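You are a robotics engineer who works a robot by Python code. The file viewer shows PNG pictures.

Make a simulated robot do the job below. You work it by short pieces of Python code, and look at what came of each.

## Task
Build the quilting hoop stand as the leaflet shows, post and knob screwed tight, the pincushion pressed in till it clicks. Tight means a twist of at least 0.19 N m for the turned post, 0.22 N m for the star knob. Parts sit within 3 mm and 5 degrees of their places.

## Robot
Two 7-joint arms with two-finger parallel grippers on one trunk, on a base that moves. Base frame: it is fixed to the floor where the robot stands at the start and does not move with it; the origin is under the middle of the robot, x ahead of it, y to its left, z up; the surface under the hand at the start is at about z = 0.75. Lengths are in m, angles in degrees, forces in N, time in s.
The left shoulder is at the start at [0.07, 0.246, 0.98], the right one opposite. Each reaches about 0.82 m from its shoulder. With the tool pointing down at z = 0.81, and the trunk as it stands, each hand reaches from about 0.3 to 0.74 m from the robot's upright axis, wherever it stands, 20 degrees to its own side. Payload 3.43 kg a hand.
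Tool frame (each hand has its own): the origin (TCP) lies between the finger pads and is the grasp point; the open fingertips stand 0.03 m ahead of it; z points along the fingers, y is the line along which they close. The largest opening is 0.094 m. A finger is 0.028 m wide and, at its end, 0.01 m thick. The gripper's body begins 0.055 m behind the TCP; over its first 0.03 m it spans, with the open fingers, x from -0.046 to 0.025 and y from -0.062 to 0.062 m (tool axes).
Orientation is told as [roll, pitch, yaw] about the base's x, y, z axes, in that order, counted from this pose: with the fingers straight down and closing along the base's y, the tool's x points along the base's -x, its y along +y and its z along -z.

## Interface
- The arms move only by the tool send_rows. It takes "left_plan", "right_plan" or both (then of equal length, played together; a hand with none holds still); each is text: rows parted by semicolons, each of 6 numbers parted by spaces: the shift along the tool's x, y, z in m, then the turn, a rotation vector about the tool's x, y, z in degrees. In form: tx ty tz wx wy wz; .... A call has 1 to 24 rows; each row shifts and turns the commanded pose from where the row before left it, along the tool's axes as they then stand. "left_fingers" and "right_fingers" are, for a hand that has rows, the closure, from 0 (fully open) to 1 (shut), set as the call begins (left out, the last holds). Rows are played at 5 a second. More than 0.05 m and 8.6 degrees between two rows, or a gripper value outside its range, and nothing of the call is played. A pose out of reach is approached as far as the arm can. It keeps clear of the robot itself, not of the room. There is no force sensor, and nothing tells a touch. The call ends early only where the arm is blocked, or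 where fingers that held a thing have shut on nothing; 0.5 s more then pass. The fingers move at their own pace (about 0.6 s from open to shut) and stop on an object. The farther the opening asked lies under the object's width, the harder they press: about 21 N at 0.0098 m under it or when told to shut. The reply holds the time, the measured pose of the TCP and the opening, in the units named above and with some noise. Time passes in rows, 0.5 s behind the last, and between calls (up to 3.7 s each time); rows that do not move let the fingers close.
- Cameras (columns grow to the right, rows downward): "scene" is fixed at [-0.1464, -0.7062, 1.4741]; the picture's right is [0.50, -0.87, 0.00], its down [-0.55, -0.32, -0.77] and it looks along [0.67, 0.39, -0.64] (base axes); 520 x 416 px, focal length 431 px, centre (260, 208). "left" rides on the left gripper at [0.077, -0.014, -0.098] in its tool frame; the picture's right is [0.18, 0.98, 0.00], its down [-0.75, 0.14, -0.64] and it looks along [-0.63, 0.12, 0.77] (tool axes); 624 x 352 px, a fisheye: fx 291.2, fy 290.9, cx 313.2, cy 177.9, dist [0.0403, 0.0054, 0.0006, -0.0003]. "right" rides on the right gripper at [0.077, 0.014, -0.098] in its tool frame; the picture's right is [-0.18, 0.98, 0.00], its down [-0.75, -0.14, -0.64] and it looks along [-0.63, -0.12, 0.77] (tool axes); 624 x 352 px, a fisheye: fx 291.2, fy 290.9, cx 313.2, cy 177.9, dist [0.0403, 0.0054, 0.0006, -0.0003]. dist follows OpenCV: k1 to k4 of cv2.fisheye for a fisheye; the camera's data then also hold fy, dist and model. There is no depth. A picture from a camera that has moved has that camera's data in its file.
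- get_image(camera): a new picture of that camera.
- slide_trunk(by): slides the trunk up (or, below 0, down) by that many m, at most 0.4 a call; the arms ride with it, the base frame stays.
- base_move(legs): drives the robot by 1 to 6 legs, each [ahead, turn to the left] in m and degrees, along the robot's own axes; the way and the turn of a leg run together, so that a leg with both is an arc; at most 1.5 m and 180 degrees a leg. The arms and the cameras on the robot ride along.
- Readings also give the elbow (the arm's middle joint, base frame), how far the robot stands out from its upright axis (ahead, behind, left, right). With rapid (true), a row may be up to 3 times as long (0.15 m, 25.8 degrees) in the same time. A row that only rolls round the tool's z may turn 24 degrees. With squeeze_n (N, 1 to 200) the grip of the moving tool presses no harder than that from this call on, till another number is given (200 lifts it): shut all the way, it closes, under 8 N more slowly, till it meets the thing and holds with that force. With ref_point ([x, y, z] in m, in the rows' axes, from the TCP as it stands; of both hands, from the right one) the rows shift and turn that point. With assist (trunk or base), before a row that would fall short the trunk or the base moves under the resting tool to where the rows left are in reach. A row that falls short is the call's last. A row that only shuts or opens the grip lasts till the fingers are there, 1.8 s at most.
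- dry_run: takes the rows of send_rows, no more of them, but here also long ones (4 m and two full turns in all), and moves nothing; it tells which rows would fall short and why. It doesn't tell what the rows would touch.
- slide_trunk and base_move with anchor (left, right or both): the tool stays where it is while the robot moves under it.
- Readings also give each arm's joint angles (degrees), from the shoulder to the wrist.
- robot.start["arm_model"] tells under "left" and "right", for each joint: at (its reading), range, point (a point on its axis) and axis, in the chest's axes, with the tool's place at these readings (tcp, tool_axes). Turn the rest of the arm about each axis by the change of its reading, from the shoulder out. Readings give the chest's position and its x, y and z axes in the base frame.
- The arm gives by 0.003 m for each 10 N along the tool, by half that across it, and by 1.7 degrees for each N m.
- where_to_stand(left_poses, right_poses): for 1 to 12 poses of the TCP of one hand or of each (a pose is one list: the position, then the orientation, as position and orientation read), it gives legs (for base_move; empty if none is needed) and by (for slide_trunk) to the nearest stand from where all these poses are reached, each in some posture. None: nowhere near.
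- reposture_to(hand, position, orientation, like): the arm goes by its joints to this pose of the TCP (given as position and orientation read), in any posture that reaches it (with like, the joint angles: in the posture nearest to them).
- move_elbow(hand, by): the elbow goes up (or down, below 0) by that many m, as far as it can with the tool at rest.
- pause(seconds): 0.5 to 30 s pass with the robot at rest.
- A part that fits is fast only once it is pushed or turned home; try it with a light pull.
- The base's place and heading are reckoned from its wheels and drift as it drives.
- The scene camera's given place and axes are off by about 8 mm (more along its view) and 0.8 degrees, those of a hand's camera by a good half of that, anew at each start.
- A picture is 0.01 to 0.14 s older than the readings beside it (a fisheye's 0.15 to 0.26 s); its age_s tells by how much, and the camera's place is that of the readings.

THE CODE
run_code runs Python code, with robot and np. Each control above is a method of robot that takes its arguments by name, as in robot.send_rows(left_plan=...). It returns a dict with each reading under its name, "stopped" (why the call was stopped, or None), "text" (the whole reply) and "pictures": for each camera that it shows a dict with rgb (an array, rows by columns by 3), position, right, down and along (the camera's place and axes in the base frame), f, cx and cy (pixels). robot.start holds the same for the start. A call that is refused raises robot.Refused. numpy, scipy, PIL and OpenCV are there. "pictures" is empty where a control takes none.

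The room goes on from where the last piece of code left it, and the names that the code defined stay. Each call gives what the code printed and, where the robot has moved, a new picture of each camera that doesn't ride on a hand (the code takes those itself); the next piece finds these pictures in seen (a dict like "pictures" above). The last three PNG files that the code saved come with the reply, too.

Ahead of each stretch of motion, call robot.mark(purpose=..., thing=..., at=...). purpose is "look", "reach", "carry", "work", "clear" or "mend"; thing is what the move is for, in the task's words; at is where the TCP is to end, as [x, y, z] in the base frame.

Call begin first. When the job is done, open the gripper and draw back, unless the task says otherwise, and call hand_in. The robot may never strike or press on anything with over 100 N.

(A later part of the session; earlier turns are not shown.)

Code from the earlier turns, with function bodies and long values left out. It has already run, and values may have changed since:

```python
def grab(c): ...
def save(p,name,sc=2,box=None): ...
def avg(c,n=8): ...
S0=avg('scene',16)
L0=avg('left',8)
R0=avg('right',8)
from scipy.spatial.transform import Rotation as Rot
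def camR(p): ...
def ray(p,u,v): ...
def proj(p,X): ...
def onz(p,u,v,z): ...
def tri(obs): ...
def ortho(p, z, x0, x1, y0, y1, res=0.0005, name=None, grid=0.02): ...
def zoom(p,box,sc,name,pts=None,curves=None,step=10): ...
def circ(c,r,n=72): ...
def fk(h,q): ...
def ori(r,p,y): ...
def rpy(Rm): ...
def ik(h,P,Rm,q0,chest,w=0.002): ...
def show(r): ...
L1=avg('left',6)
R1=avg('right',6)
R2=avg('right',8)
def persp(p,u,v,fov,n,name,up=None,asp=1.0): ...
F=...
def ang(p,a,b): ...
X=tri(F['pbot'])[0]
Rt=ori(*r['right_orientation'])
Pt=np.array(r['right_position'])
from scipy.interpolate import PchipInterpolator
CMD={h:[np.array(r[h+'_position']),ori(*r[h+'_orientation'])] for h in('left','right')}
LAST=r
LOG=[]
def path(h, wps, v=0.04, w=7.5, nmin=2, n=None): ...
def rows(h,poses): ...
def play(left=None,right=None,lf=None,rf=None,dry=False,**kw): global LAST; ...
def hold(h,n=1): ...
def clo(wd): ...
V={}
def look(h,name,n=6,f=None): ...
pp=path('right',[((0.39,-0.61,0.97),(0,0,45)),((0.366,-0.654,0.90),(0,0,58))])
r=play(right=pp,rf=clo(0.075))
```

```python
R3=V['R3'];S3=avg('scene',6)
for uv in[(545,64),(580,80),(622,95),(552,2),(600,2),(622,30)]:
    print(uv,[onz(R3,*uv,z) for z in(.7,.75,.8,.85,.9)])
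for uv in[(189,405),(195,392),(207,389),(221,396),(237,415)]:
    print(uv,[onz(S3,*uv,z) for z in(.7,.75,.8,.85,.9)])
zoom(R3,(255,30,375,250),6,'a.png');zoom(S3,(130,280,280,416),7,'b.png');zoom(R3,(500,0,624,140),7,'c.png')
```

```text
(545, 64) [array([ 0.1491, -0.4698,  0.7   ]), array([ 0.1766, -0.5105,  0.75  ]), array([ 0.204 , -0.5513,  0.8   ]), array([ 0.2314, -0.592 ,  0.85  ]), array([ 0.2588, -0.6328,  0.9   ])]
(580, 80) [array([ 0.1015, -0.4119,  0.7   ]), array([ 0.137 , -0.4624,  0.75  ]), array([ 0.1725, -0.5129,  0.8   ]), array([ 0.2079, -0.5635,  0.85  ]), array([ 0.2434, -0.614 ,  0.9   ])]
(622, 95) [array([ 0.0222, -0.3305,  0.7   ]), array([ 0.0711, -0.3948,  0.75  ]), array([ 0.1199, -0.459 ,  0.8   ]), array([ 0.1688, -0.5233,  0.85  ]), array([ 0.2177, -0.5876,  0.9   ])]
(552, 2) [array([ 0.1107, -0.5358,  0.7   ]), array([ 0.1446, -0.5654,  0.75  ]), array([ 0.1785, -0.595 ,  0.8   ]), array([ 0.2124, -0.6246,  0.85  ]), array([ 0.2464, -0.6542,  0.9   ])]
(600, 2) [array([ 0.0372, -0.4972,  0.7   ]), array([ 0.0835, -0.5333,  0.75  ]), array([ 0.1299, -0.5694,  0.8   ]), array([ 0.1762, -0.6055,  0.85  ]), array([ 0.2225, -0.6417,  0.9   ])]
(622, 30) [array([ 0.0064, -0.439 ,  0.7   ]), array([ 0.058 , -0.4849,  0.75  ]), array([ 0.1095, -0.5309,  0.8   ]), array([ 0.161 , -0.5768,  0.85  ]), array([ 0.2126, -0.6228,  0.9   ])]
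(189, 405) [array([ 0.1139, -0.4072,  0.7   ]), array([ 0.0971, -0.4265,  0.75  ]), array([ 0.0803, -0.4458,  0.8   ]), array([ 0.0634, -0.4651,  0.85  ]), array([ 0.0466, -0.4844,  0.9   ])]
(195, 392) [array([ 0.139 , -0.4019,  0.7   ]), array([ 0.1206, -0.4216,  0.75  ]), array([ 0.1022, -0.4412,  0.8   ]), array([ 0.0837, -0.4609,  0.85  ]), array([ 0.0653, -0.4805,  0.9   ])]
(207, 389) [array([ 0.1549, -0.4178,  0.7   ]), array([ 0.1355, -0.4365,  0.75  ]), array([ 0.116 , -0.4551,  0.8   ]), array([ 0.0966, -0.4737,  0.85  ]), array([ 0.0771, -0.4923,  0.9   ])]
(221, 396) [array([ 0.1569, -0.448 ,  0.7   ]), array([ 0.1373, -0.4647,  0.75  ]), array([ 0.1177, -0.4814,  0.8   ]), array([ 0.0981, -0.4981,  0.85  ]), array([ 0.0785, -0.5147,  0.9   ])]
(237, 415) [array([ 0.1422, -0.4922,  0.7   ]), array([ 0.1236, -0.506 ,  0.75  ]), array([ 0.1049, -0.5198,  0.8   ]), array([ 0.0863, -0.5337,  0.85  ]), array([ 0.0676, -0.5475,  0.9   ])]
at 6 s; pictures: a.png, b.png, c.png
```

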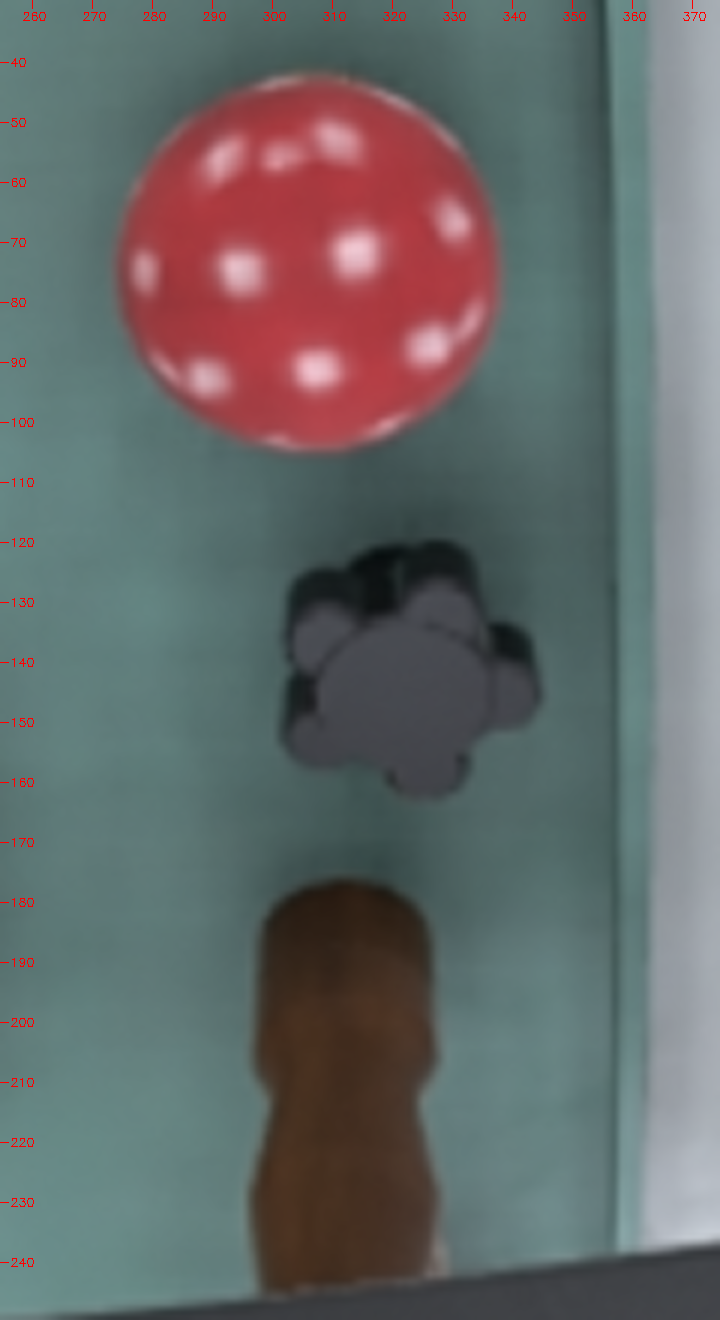

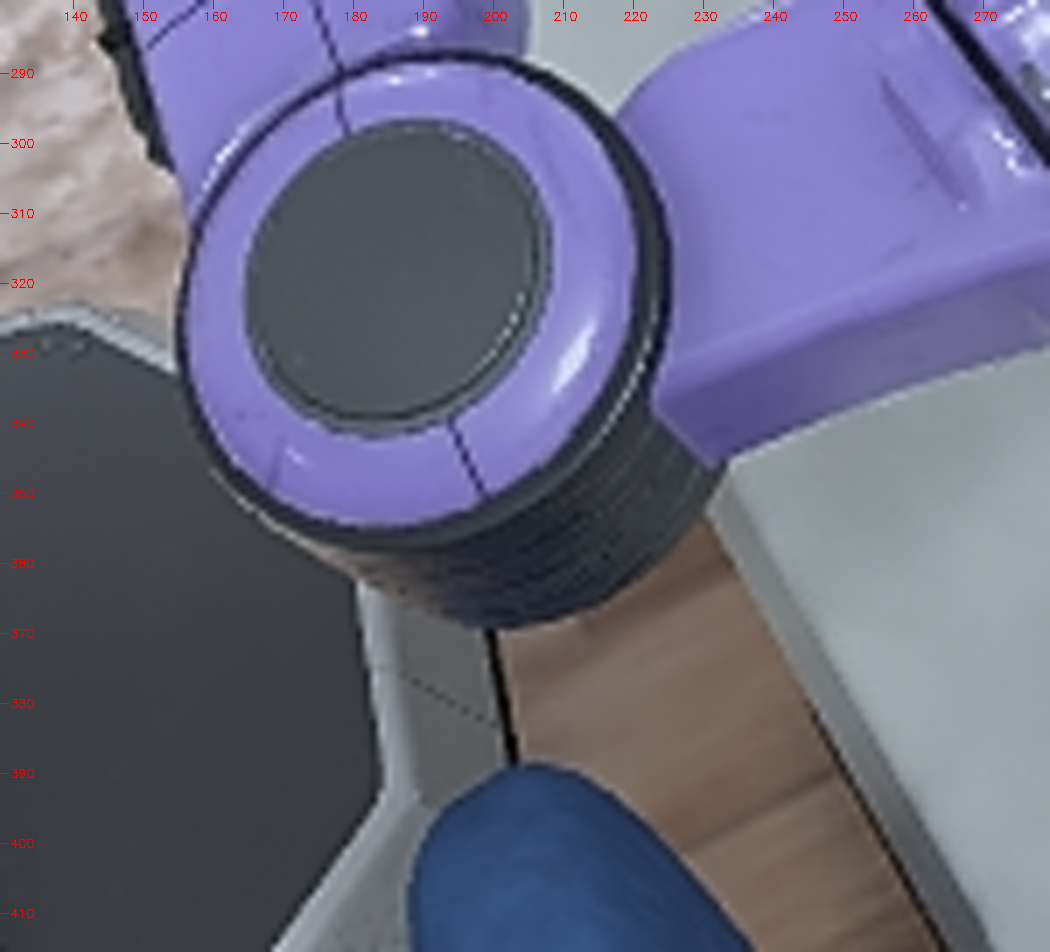

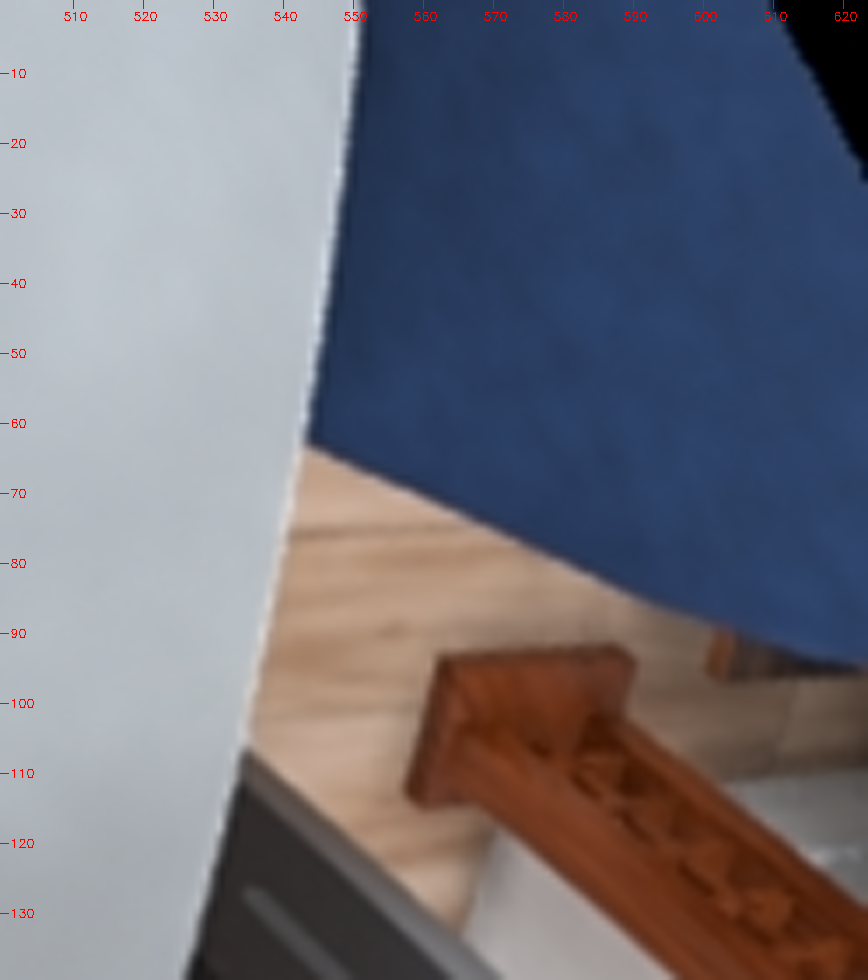

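```python
from scipy import ndimage as ndi
def samp(img,uv): return ndi.map_coordinates(img,[uv[...,1],uv[...,0]],order=3,mode='nearest')
def edges(p,uv,half=4,chan=None,sign=0,closed=True,minG=0):
    # subpixel edges along normals of a pixel curve
    rgb=np.asarray(p['rgb'],float)
    t=(np.roll(uv,-1,0)-np.roll(uv,1,0)) if closed else np.gradient(uv,axis=0)
    nrm=np.stack([t[:,1],-t[:,0]],1);nrm/=np.linalg.norm(nrm,axis=1)[:,None]
    s=np.arange(-half,half+.01,.1);Q=uv[:,None]+s[None,:,None]*nrm[:,None]
    ims=[chan(rgb)] if chan else [rgb[...,i] for i in range(3)]
    G=[ndi.gaussian_filter1d(samp(im,Q),5,axis=1,order=1,mode='nearest')*10 for im in ims]
    g=G[0]*sign if sign else np.sqrt(sum(x*x for x in G))
    k=g.argmax(1);gm=g.max(1);ok=(k>2)&(k<len(s)-3)&(gm>minG)
    return Q[np.arange(len(uv)),k],ok,gm
def rays(p,uv): return np.array([ray(p,*q) for q in uv])
def cone(p,uv):
    D=rays(p,uv);keep=np.ones(len(D),bool)
    for _ in range(4):
        a=np.linalg.lstsq(D[keep],np.ones(keep.sum()),rcond=None)[0];c=1/np.linalg.norm(a);a=a*c
        e=np.arccos(D@a)-np.arccos(c);keep=abs(e)<2.5*np.std(e[keep])+1e-5
    return a,np.arccos(c),np.std(e[keep])*p['f']
red=lambda a:a[...,0]-.3*a[...,1]
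def pixc(u,v,r,a0=0,a1=360,n=60):
    a=np.radians(np.linspace(a0,a1,n,endpoint=False));return np.stack([u+r*np.cos(a),v+r*np.sin(a)],1)
e,ok,_=edges(R3,pixc(306.2,73.3,31.7),chan=red);a,th,sd=cone(R3,e[ok]);print(th,sd,[R3['position']+a*rr/np.sin(th) for rr in(.023,.0235,.024)])
uv3=proj(R3,R3['position']+a)
print(tri([(R3,*uv3),(V['R2'],96,12)]),tri([(R3,*uv3)]+F['pin']))
print(tri([(R3,322,145.3),(V['R2'],143,22.3)]))
print(tri([(R3,312.2,187),(V['R2'],202.5,49)]))
```

```text
0.10616162883720441 0.2608437200364203 [array([ 0.3638, -0.6607,  0.7914]), array([ 0.3649, -0.6596,  0.787 ]), array([ 0.3661, -0.6585,  0.7825])]
(array([ 0.3665, -0.6586,  0.7826]), [array([-0.5,  0.2]), array([-0. , -0.4])]) (array([ 0.3664, -0.6559,  0.7849]), [array([2. , 3.7]), array([1.4, 2. ]), array([0.3, 1.2]), array([-0. ,  0.4]), array([ 0.4, -0.9])])
(array([ 0.4007, -0.6025,  0.7849]), [array([-0.6,  0.3]), array([ 0. , -0.5])])
(array([ 0.4548, -0.5564,  0.7602]), [array([-0.5,  0.2]), array([ 0.1, -0.5])])
at 6 s; pictures: none, as the robot has not moved
```

```python
CH=np.array([0.2105,-0.0005,1.0597])
def sim(h,poses,q=None,every=False):
    q=np.array(LAST[h+'_joint angles'] if q is None else q,float)
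    for P,Q in poses:
        q,e=ik(h,P,Q,q,CH)
        if every: print(q.round(),round(e,1),fk(h,q)[2]+CH)
    print('end',q.round(),round(e,1),fk(h,q)[2]+CH);return q
sim('right',pp,[86.4,118.2,117.5,135.4,-21.6,-133.7,69.7])
p2=path('right',[((0.367,-0.6586,0.805),(0,0,58))],v=0.025)
sim('right',p2);play(right=p2,dry=True)
```

```text
end [ 127.  137.   86.  108.  -38. -162.  -19.] 0.0 [ 0.1286 -0.4664  0.9443]
end [ 127.  142.   73.  106.  -68. -132.  -46.] 0.0 [ 0.117  -0.4458  0.9244]
6 every row is in reach
at 6 s; pictures: scene
```

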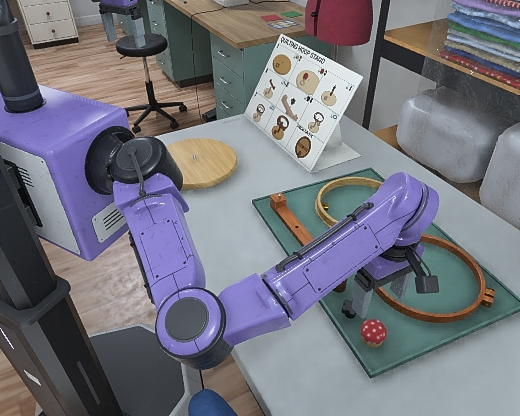

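```python
r=robot.move_elbow(hand='right',by=0.08);LAST=r;show(r)
r=play(right=p2);R4=look('right','R4')
zoom(R4,(230,120,410,260),6,'a.png')
```

```text
{'stopped': None, 'time': 7.6, 'left_position': [0.729, 0.2123, 1.1033], 'left_orientation': [-0.1, 0.0, 0.0], 'left_opening': 0.0939, 'left_joint angles': [162.2, 2.7, 8.1, 83.4, 23.5, -94.9, 36.5], 'left_elbow': [0.3986, 0.2564, 1.3262], 'right_position': [0.365, -0.6541, 0.898], 'right_orientation': [0.2, 0.0, 58.1], 'right_opening': 0.0749, 'right_joint angles': [90.7, 136.9, 94.4, 107.8, -50.0, -116.6, -48.2], 'right_elbow': [0.0898, -0.4656, 1.0615], 'trunk travel left (down, up)': [-0.64, 0.2], 'robot x, y, heading': [0.2123, -0.0031, -0.4], 'chest position': [0.2108, 0.0002, 1.0596]}
right n 6 t 9.3 [0.3662, -0.6562, 0.8243] [-3.3, 0.3, 57.9] open 0.0751 err mm [-0.8  2.4 19.3] [-2.  -2.6 -0.1] q [100.1, 138.5, 79.6, 107.2, -66.1, -103.5, -56.2] el [0.0886, -0.4594, 1.0216]
at 9 s; pictures: scene, r.png, a.png
```

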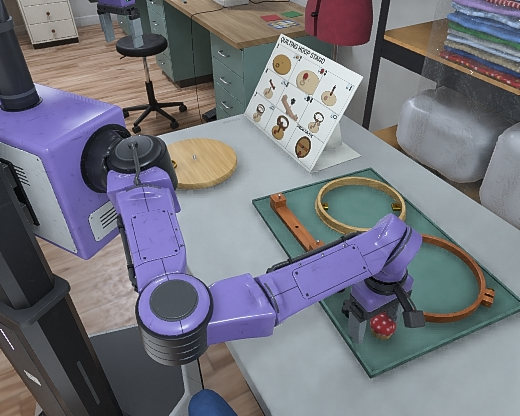

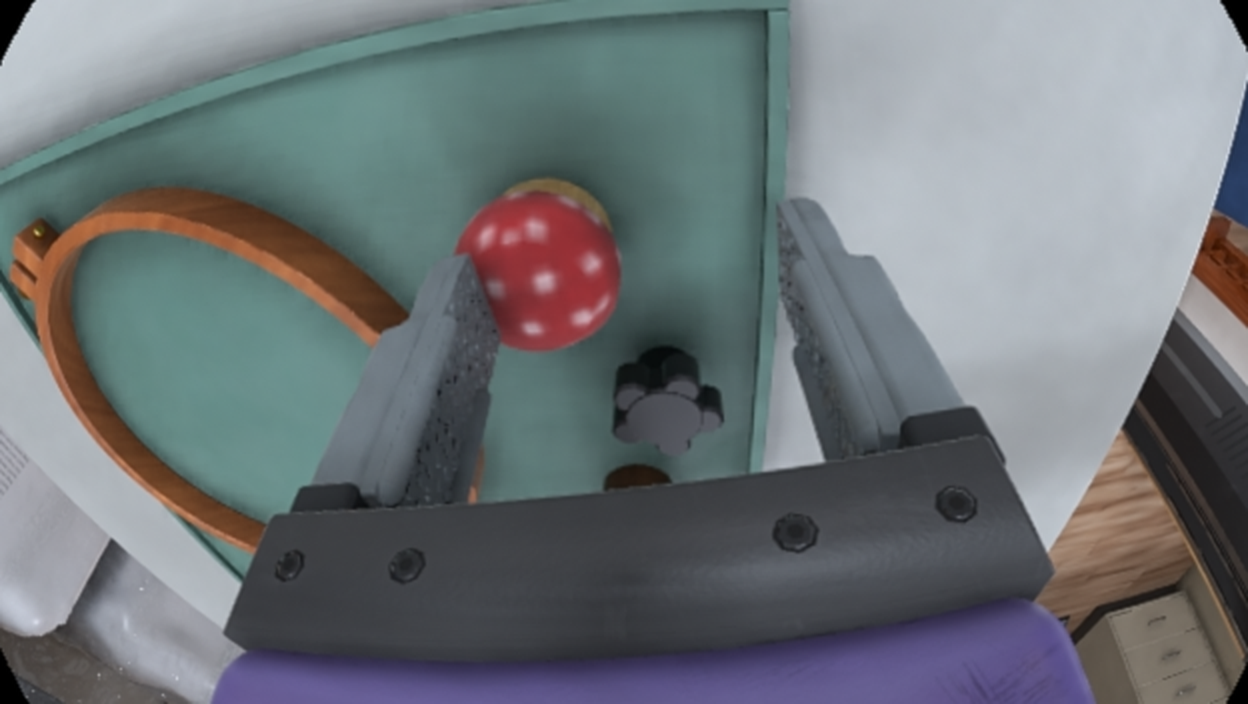

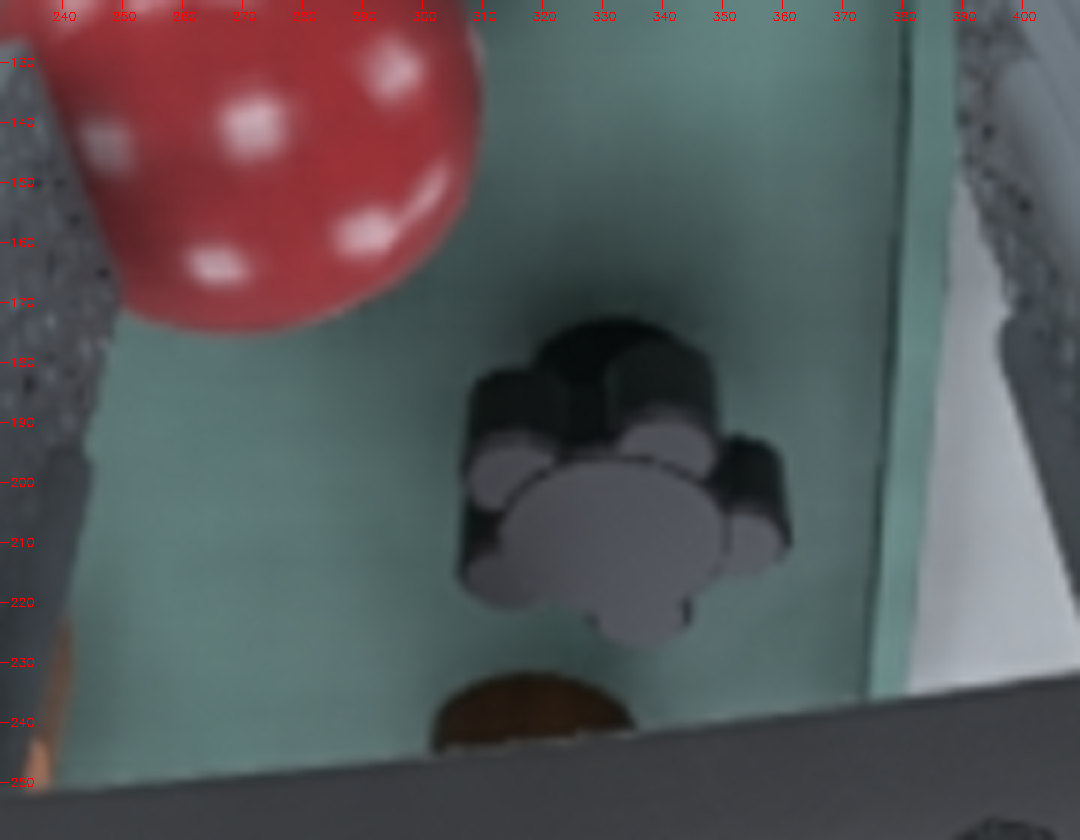

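```python
robot.mark(purpose='mend',thing='pincushion',at=[0.367,-0.6586,0.855])
r=play(right=path('right',[((0.367,-0.6586,0.855),(0,0,58))],v=0.025));R5=look('right','R5');S5=avg('scene',6)
zoom(S5,(300,220,500,380),5,'a.png')
```

```text
right n 4 t 10.8 [0.3673, -0.6567, 0.8547] [0.2, 0.0, 58.1] open 0.0751 err mm [ 0.3  1.9 -0.3] [0.1 0.2 0.1] q [94.4, 136.7, 86.2, 107.0, -57.8, -109.9, -52.2] el [0.0898, -0.4669, 1.0428]
at 11 s; pictures: scene, r.png, a.png
```

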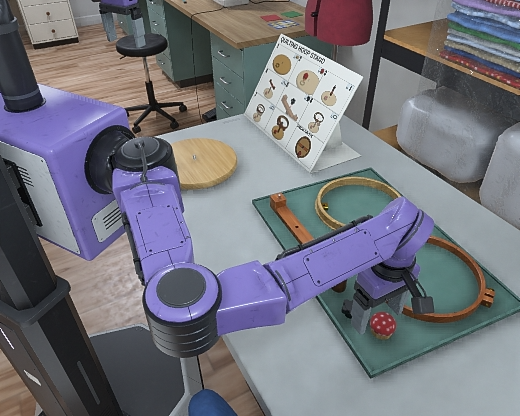

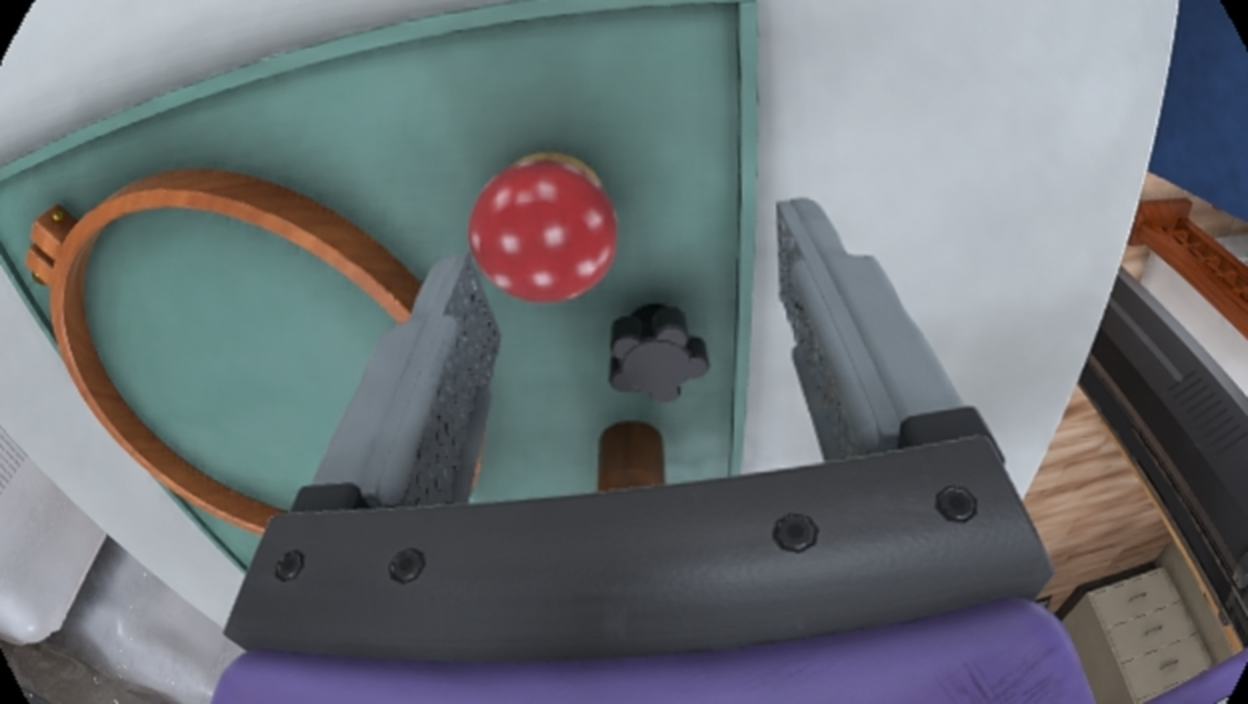

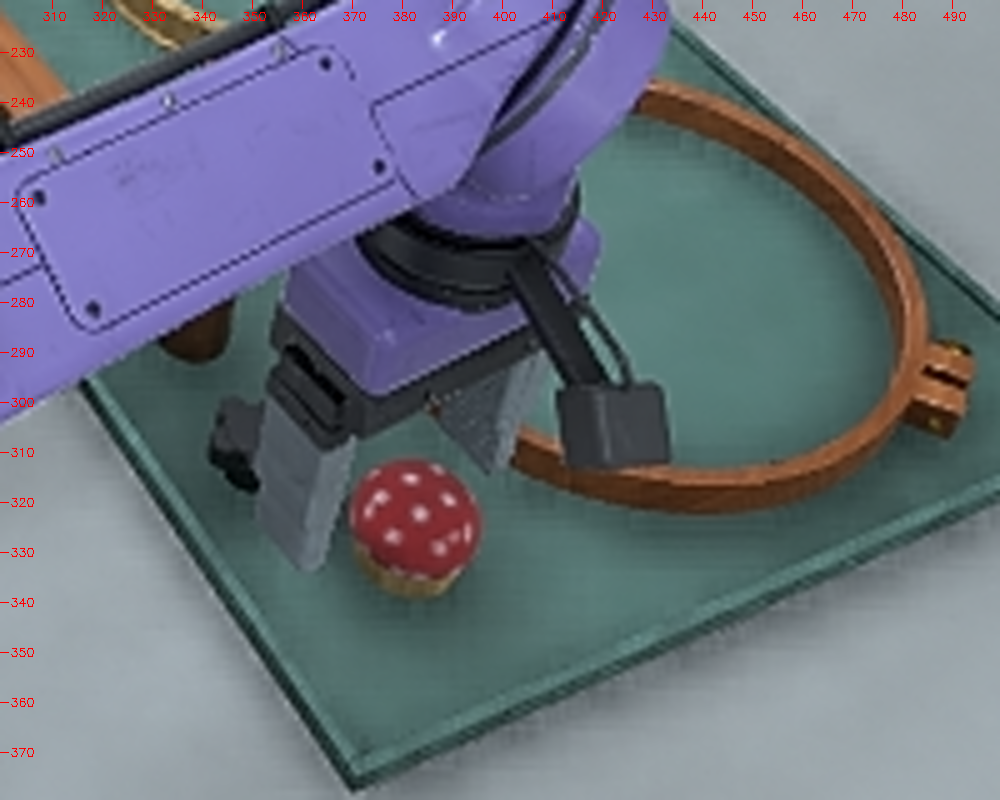

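```python
e,ok,_=edges(R5,pixc(271.5,115.5,36),chan=red);a,th,sd=cone(R5,e[ok]);uv=proj(R5,R5['position']+a)
Pp=onz(R5,*uv,0.7835);print(th,sd,Pp,np.linalg.norm(Pp-R5['position'])*np.sin(th))
robot.mark(purpose='reach',thing='pincushion',at=[Pp[0],Pp[1],0.804])
r=play(right=path('right',[((Pp[0],Pp[1]-0.0015,0.838),(0,0,58))],v=0.02));R6=look('right','R6')
zoom(R6,(230,60,410,240),6,'a.png',curves=[circ(Pp,0.024)])
```

```text
0.12585062456811738 0.7087476597932559 [ 0.3914 -0.6686  0.7835] 0.023956707379827556
right n 3 t 11.9 [0.3912, -0.6699, 0.837] [0.3, -0.1, 58.1] open 0.0751 err mm [-0.2  0.2 -1. ] [0.2 0.2 0.1] q [96.6, 131.4, 82.8, 102.3, -60.1, -108.1, -52.3] el [0.1136, -0.4817, 1.0337]
at 12 s; pictures: scene, r.png, a.png
```

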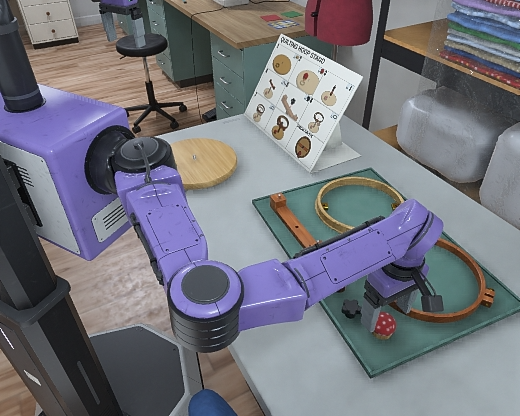

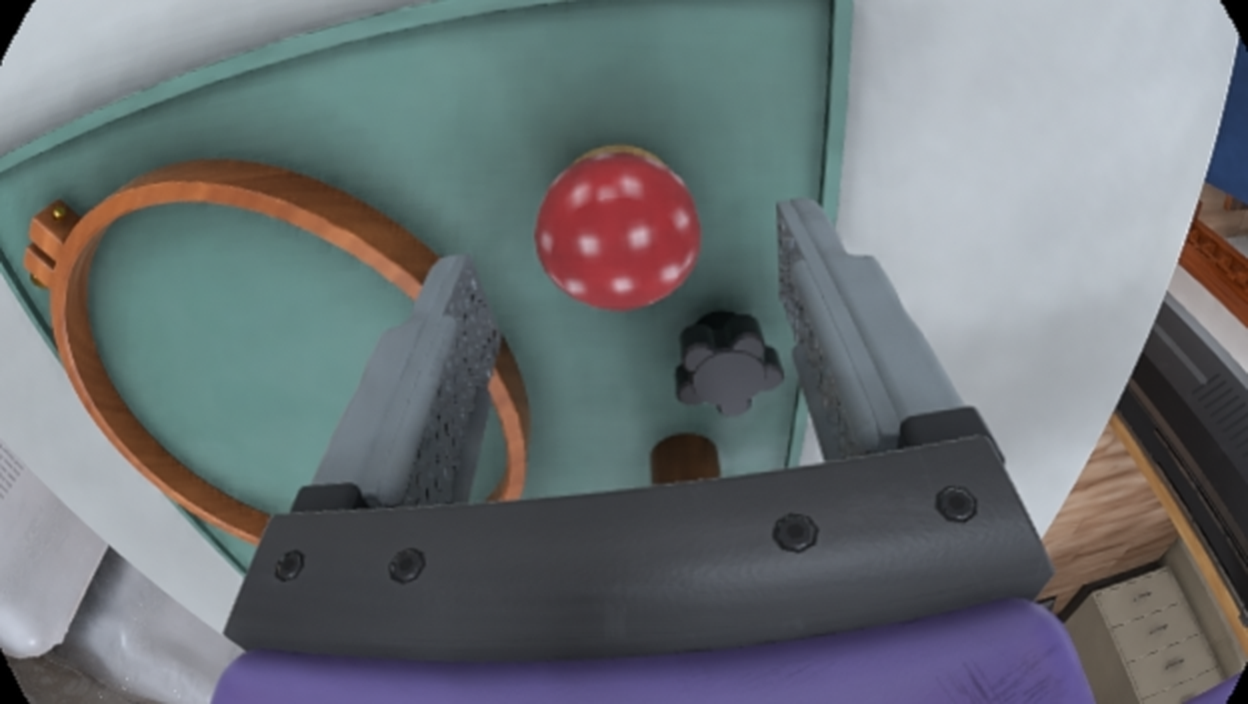

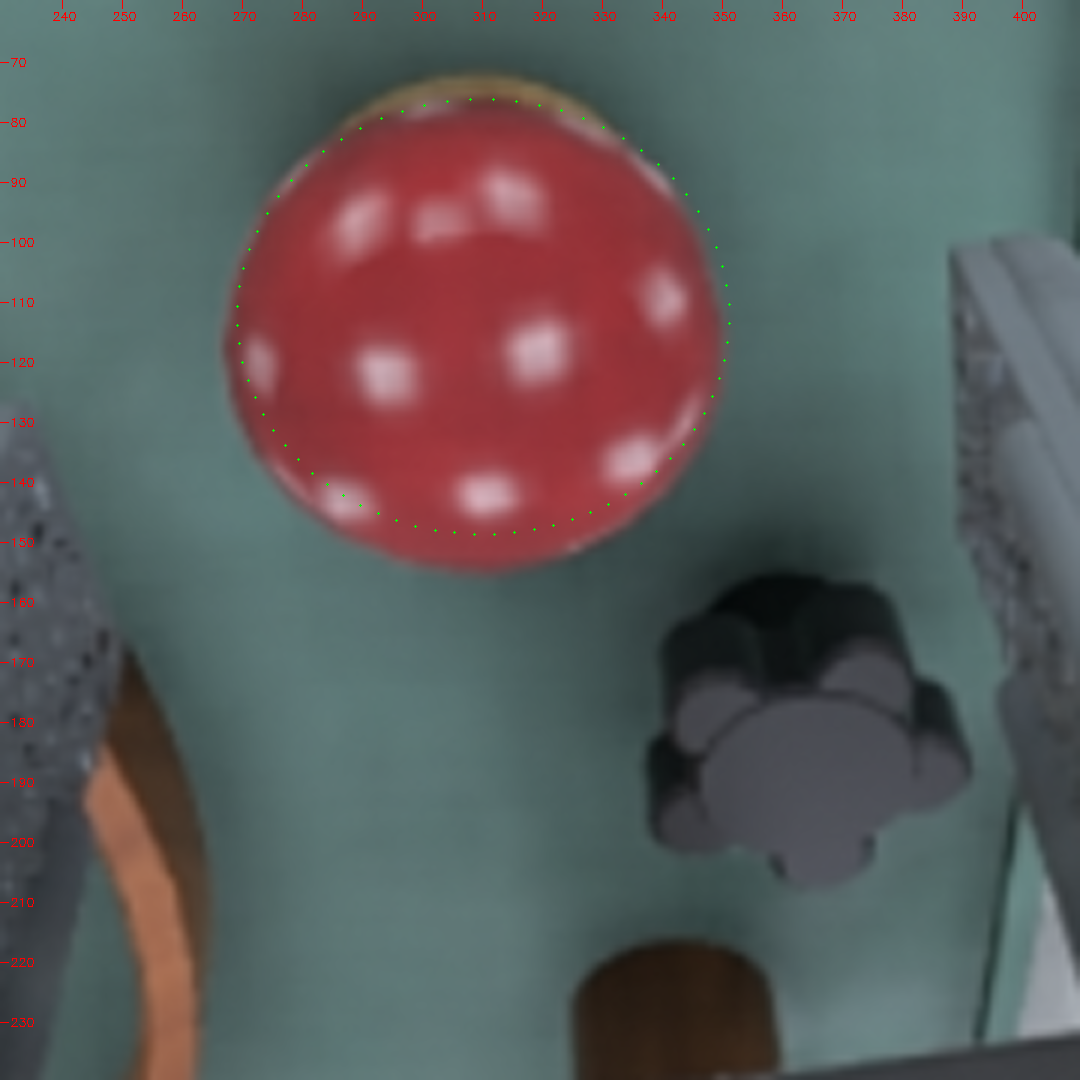

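```python
r=play(right=path('right',[((0.392,-0.669,0.804),(0,0,58))],v=0.02));R7=look('right','R7')
r=play(right=hold('right'),rf=1.0);R8=look('right','R8')
zoom(R7,(230,80,410,240),6,'a.png');zoom(R8,(230,80,410,240),6,'b.png')
```

```text
right n 4 t 13.2 [0.3909, -0.6691, 0.8027] [0.2, 0.0, 58.1] open 0.0751 err mm [-1.1 -0.1 -1.3] [0.1 0.2 0.1] q [98.6, 131.2, 76.8, 101.5, -65.1, -102.2, -55.0] el [0.1161, -0.4806, 1.0309]
right n 1 t 14.1 [0.3909, -0.6691, 0.8025] [0.2, -0.1, 58.1] open 0.0467 err mm [-1.1 -0.1 -1.5] [0.2 0.1 0.1] q [98.6, 131.2, 76.7, 101.4, -65.1, -102.1, -55.1] el [0.1123, -0.4836, 1.0284]
at 14 s; pictures: scene, r.png, a.png, b.png
```

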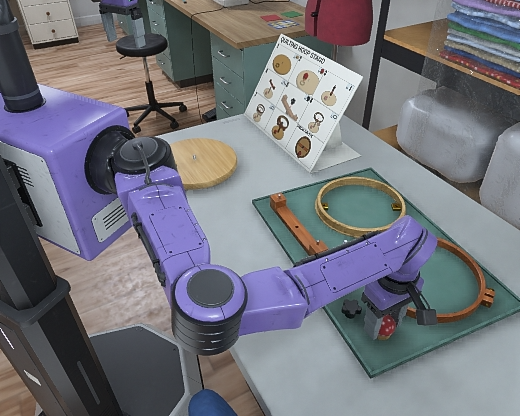

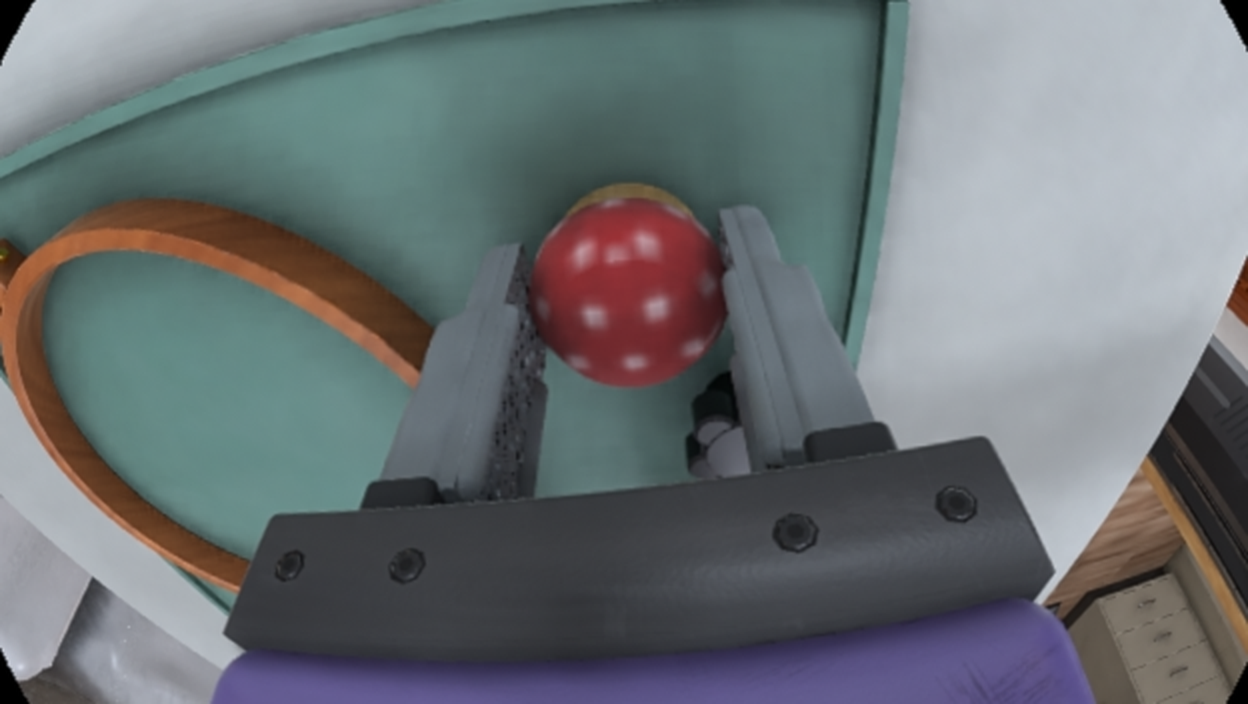

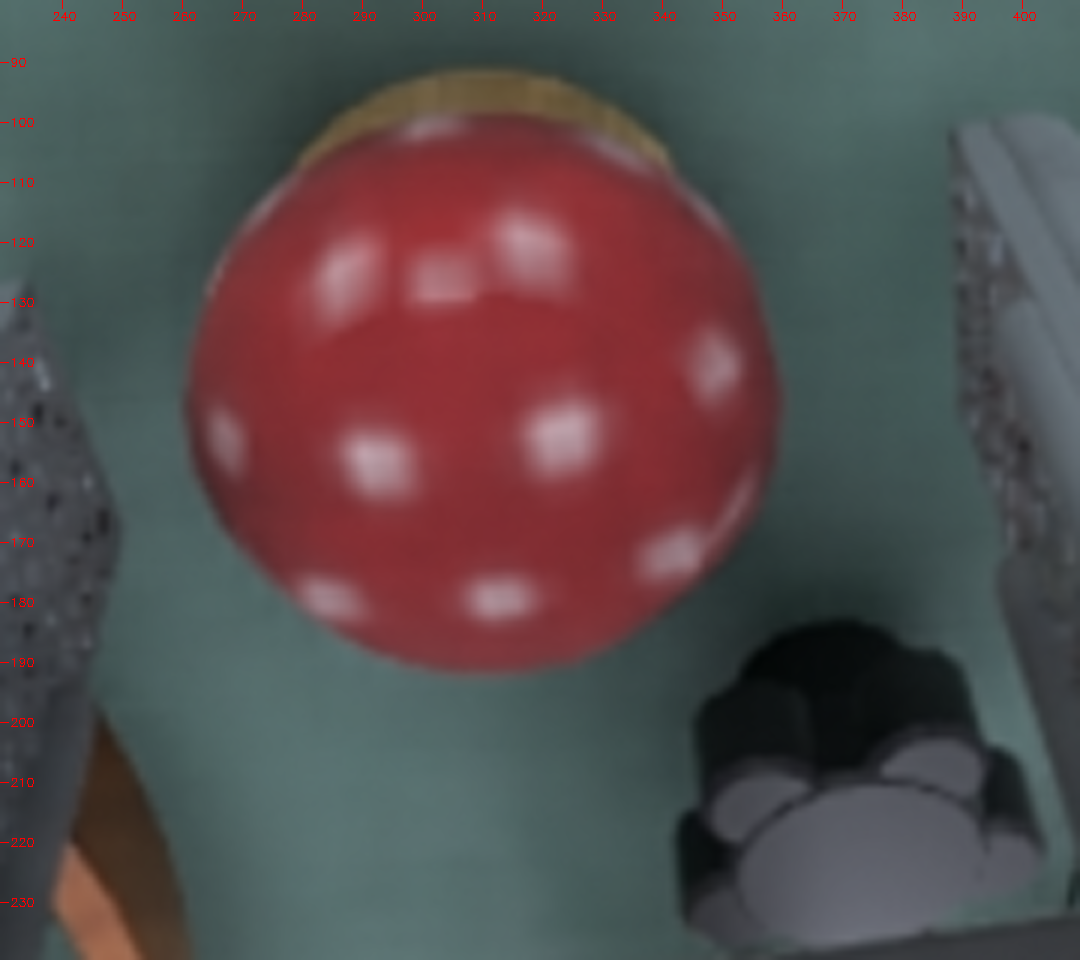

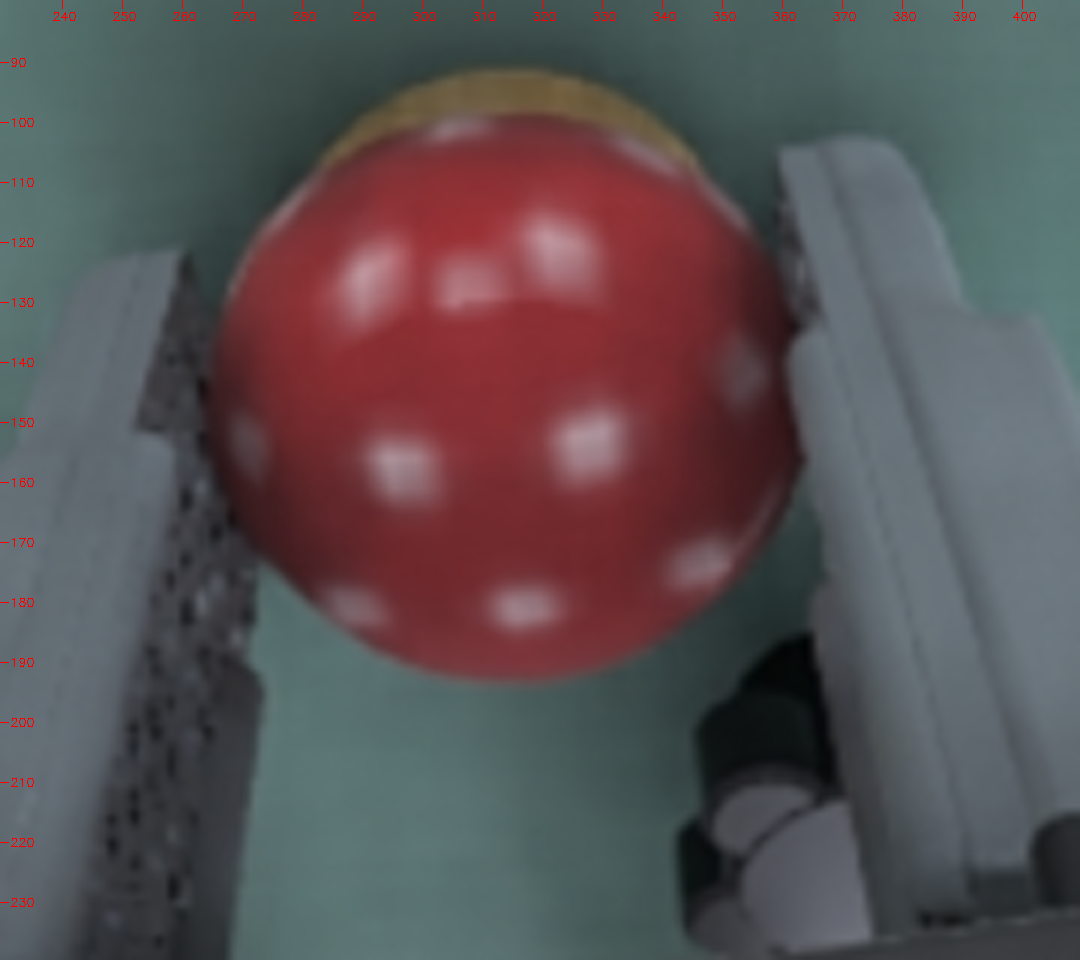

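```python
def u2(a): return np.array([np.cos(np.radians(a)),np.sin(np.radians(a)),0])
C=np.array([0.697,-0.003,0.77]);Z=np.array([0,0,1.])
wr=[((0.393,-0.667,0.89),(0,0,56)),((0.43,-0.60,0.985),(0,0,45)),((0.57,-0.28,0.975),(0,0,5)),((0.627,0.038,0.90),(0,0,-22))]
wl=[((0.75,0.20,0.98),(0,-14,-75)),(C+0.145*u2(58)+0.09*Z,(0,-28,-122))]
pr=path('right',wr,n=24);pl=path('left',wl,n=24)
print(np.array([p for p,_ in pr])[:10],max(np.linalg.norm(pr[i+1][0]-pr[i][0]) for i in range(23)))
sim('right',pr);sim('left',pl);play(left=pl,right=pr,dry=True)
```

```text
[[ 0.392  -0.6689  0.8218]
 [ 0.3924 -0.6682  0.8574]
 [ 0.3934 -0.6663  0.8969]
 [ 0.4007 -0.6534  0.9334]
 [ 0.4126 -0.6323  0.9646]
 [ 0.4285 -0.603   0.9848]
 [ 0.4466 -0.5678  0.9848]
 [ 0.4647 -0.5326  0.9843]
 [ 0.4825 -0.4973  0.9835]
 [ 0.4998 -0.4617  0.9825]] 0.039578962313921745
end [  78.   12.  106.  100.  -51. -133.  155.] 0.0 [ 0.5644 -0.2812  1.0065]
end [113.  23.  44.  71.  -2. -82. -78.] 0.0 [0.542 0.339 1.147]
24 every row is in reach
at 14 s; pictures: scene
```

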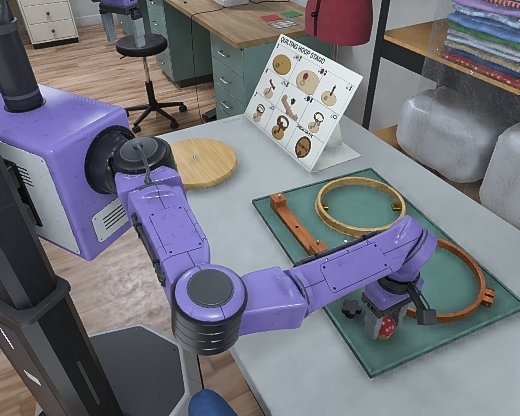

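```python
wr[-1]=((0.627,0.038,0.90),(0,0,-12));pr=path('right',wr,n=24)
robot.mark(purpose='carry',thing='pincushion',at=[0.627,0.038,0.818])
r=play(left=pl,right=pr);R9=look('right','R9');L9=look('left','L9')
```

```text
left n 24 t 19.5 [0.7742, 0.1201, 0.8607] [0.0, -27.8, -121.9] open 0.0939 err mm [0.4 0.1 0.7] [ 0.2 -0.1  0.1] q [112.8, 22.7, 44.4, 70.6, -1.8, -81.9, -78.4] el [0.5413, 0.3398, 1.1474]
right n 24 t 19.5 [0.6257, 0.0411, 0.9001] [0.2, -0.1, -11.8] open 0.0467 err mm [-1.3  3.1  0.1] [ 0.2 -0.1  0.2] q [82.6, 13.5, 101.6, 99.7, -51.4, -125.6, 140.9] el [0.5626, -0.2861, 1.0313]
at 20 s; pictures: scene, r.png, l.png
```

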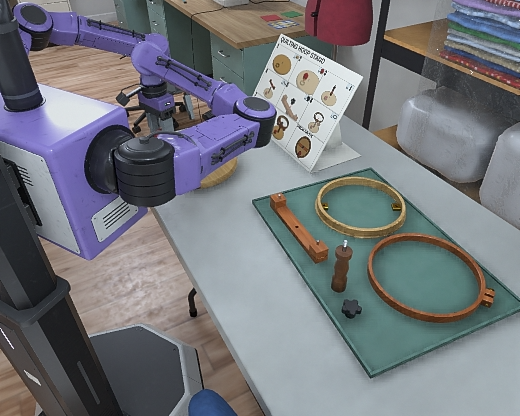

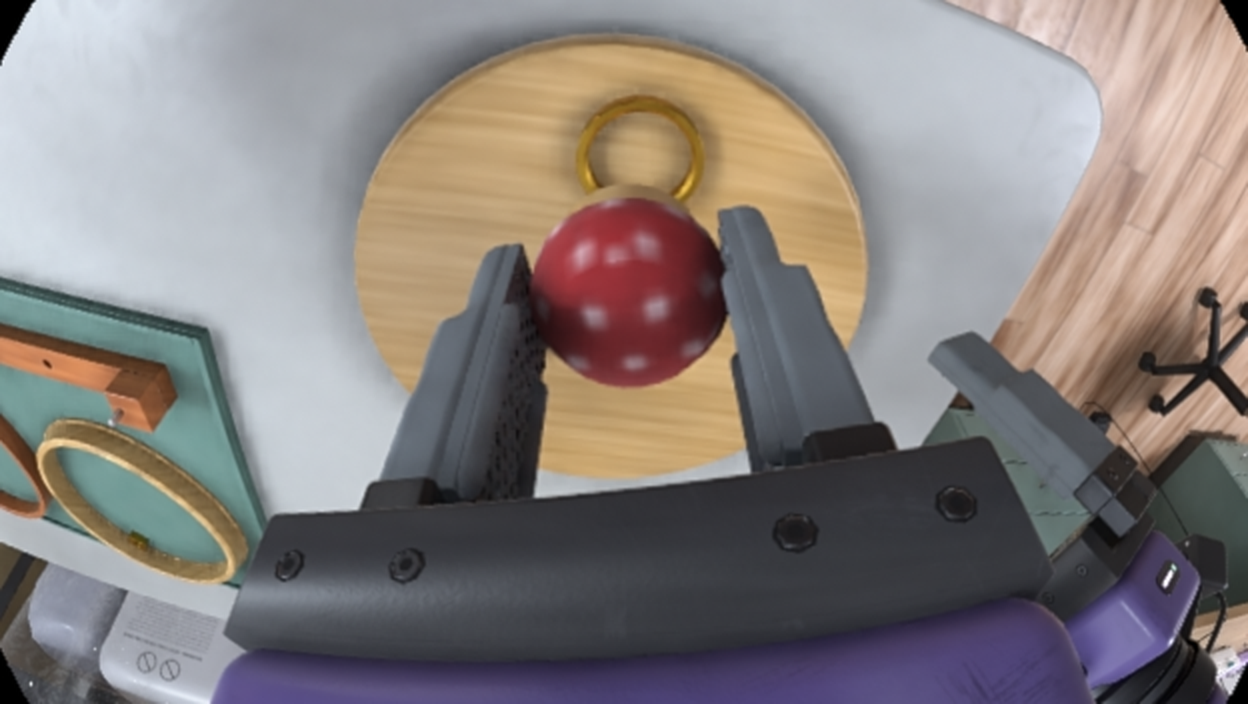

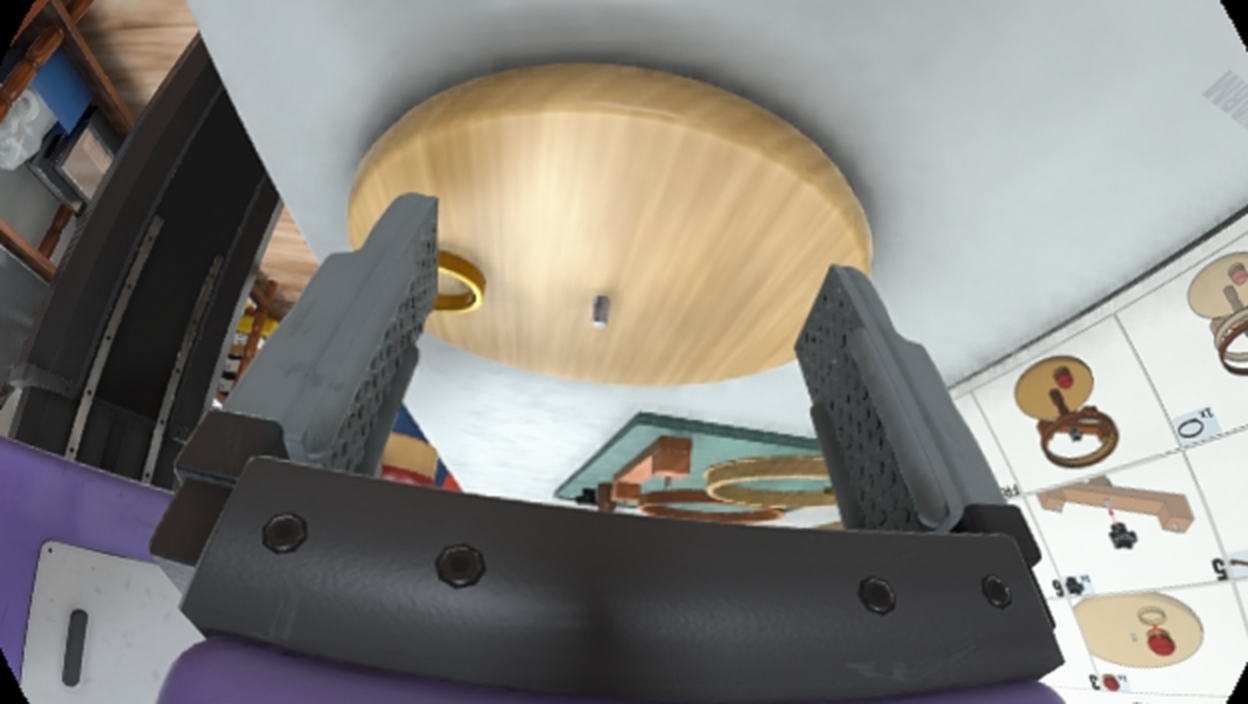

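```python
for k,p in V.items(): print(k,p['Rt'].T@(p['position']-p['tcp']),Rot.from_matrix(p['Rt'].T@camR(p)).as_rotvec(degrees=True))
zoom(R9,(165,5,445,250),5,'a.png',curves=[circ([.697,0,.772],.12),circ([.627,.043,.779],.025)])
zoom(L9,(165,20,445,260),5,'b.png',curves=[circ([.697,0,.772],.12),circ([.627,.043,.779],.025)])
persp(L9,555,235,42,1100,'c.png')
```

```text
R2 [ 0.0776  0.0138 -0.0971] [-29.0276 -34.8335  96.0029]
L2 [ 0.0778 -0.0146 -0.1004] [-33.3622 -27.6082  75.9916]
R3 [ 0.0764  0.0151 -0.0979] [-29.0271 -34.7571  96.1735]
R4 [ 0.0778  0.0154 -0.0991] [-28.9546 -34.9798  95.9546]
R5 [ 0.0777  0.0154 -0.0967] [-28.9137 -34.9338  96.0259]
R6 [ 0.0766  0.0167 -0.0986] [-28.9533 -34.9379  96.0149]
R7 [ 0.0771  0.0154 -0.0979] [-28.9804 -34.9236  96.0553]
R8 [ 0.077   0.0155 -0.098 ] [-28.9145 -34.8805  96.0688]
R9 [ 0.0772  0.013  -0.0976] [-28.8836 -34.9377  96.0416]
L9 [ 0.0762 -0.0158 -0.099 ] [-33.2542 -27.4468  75.8736]
at 20 s; pictures: a.png, b.png, c.png
```

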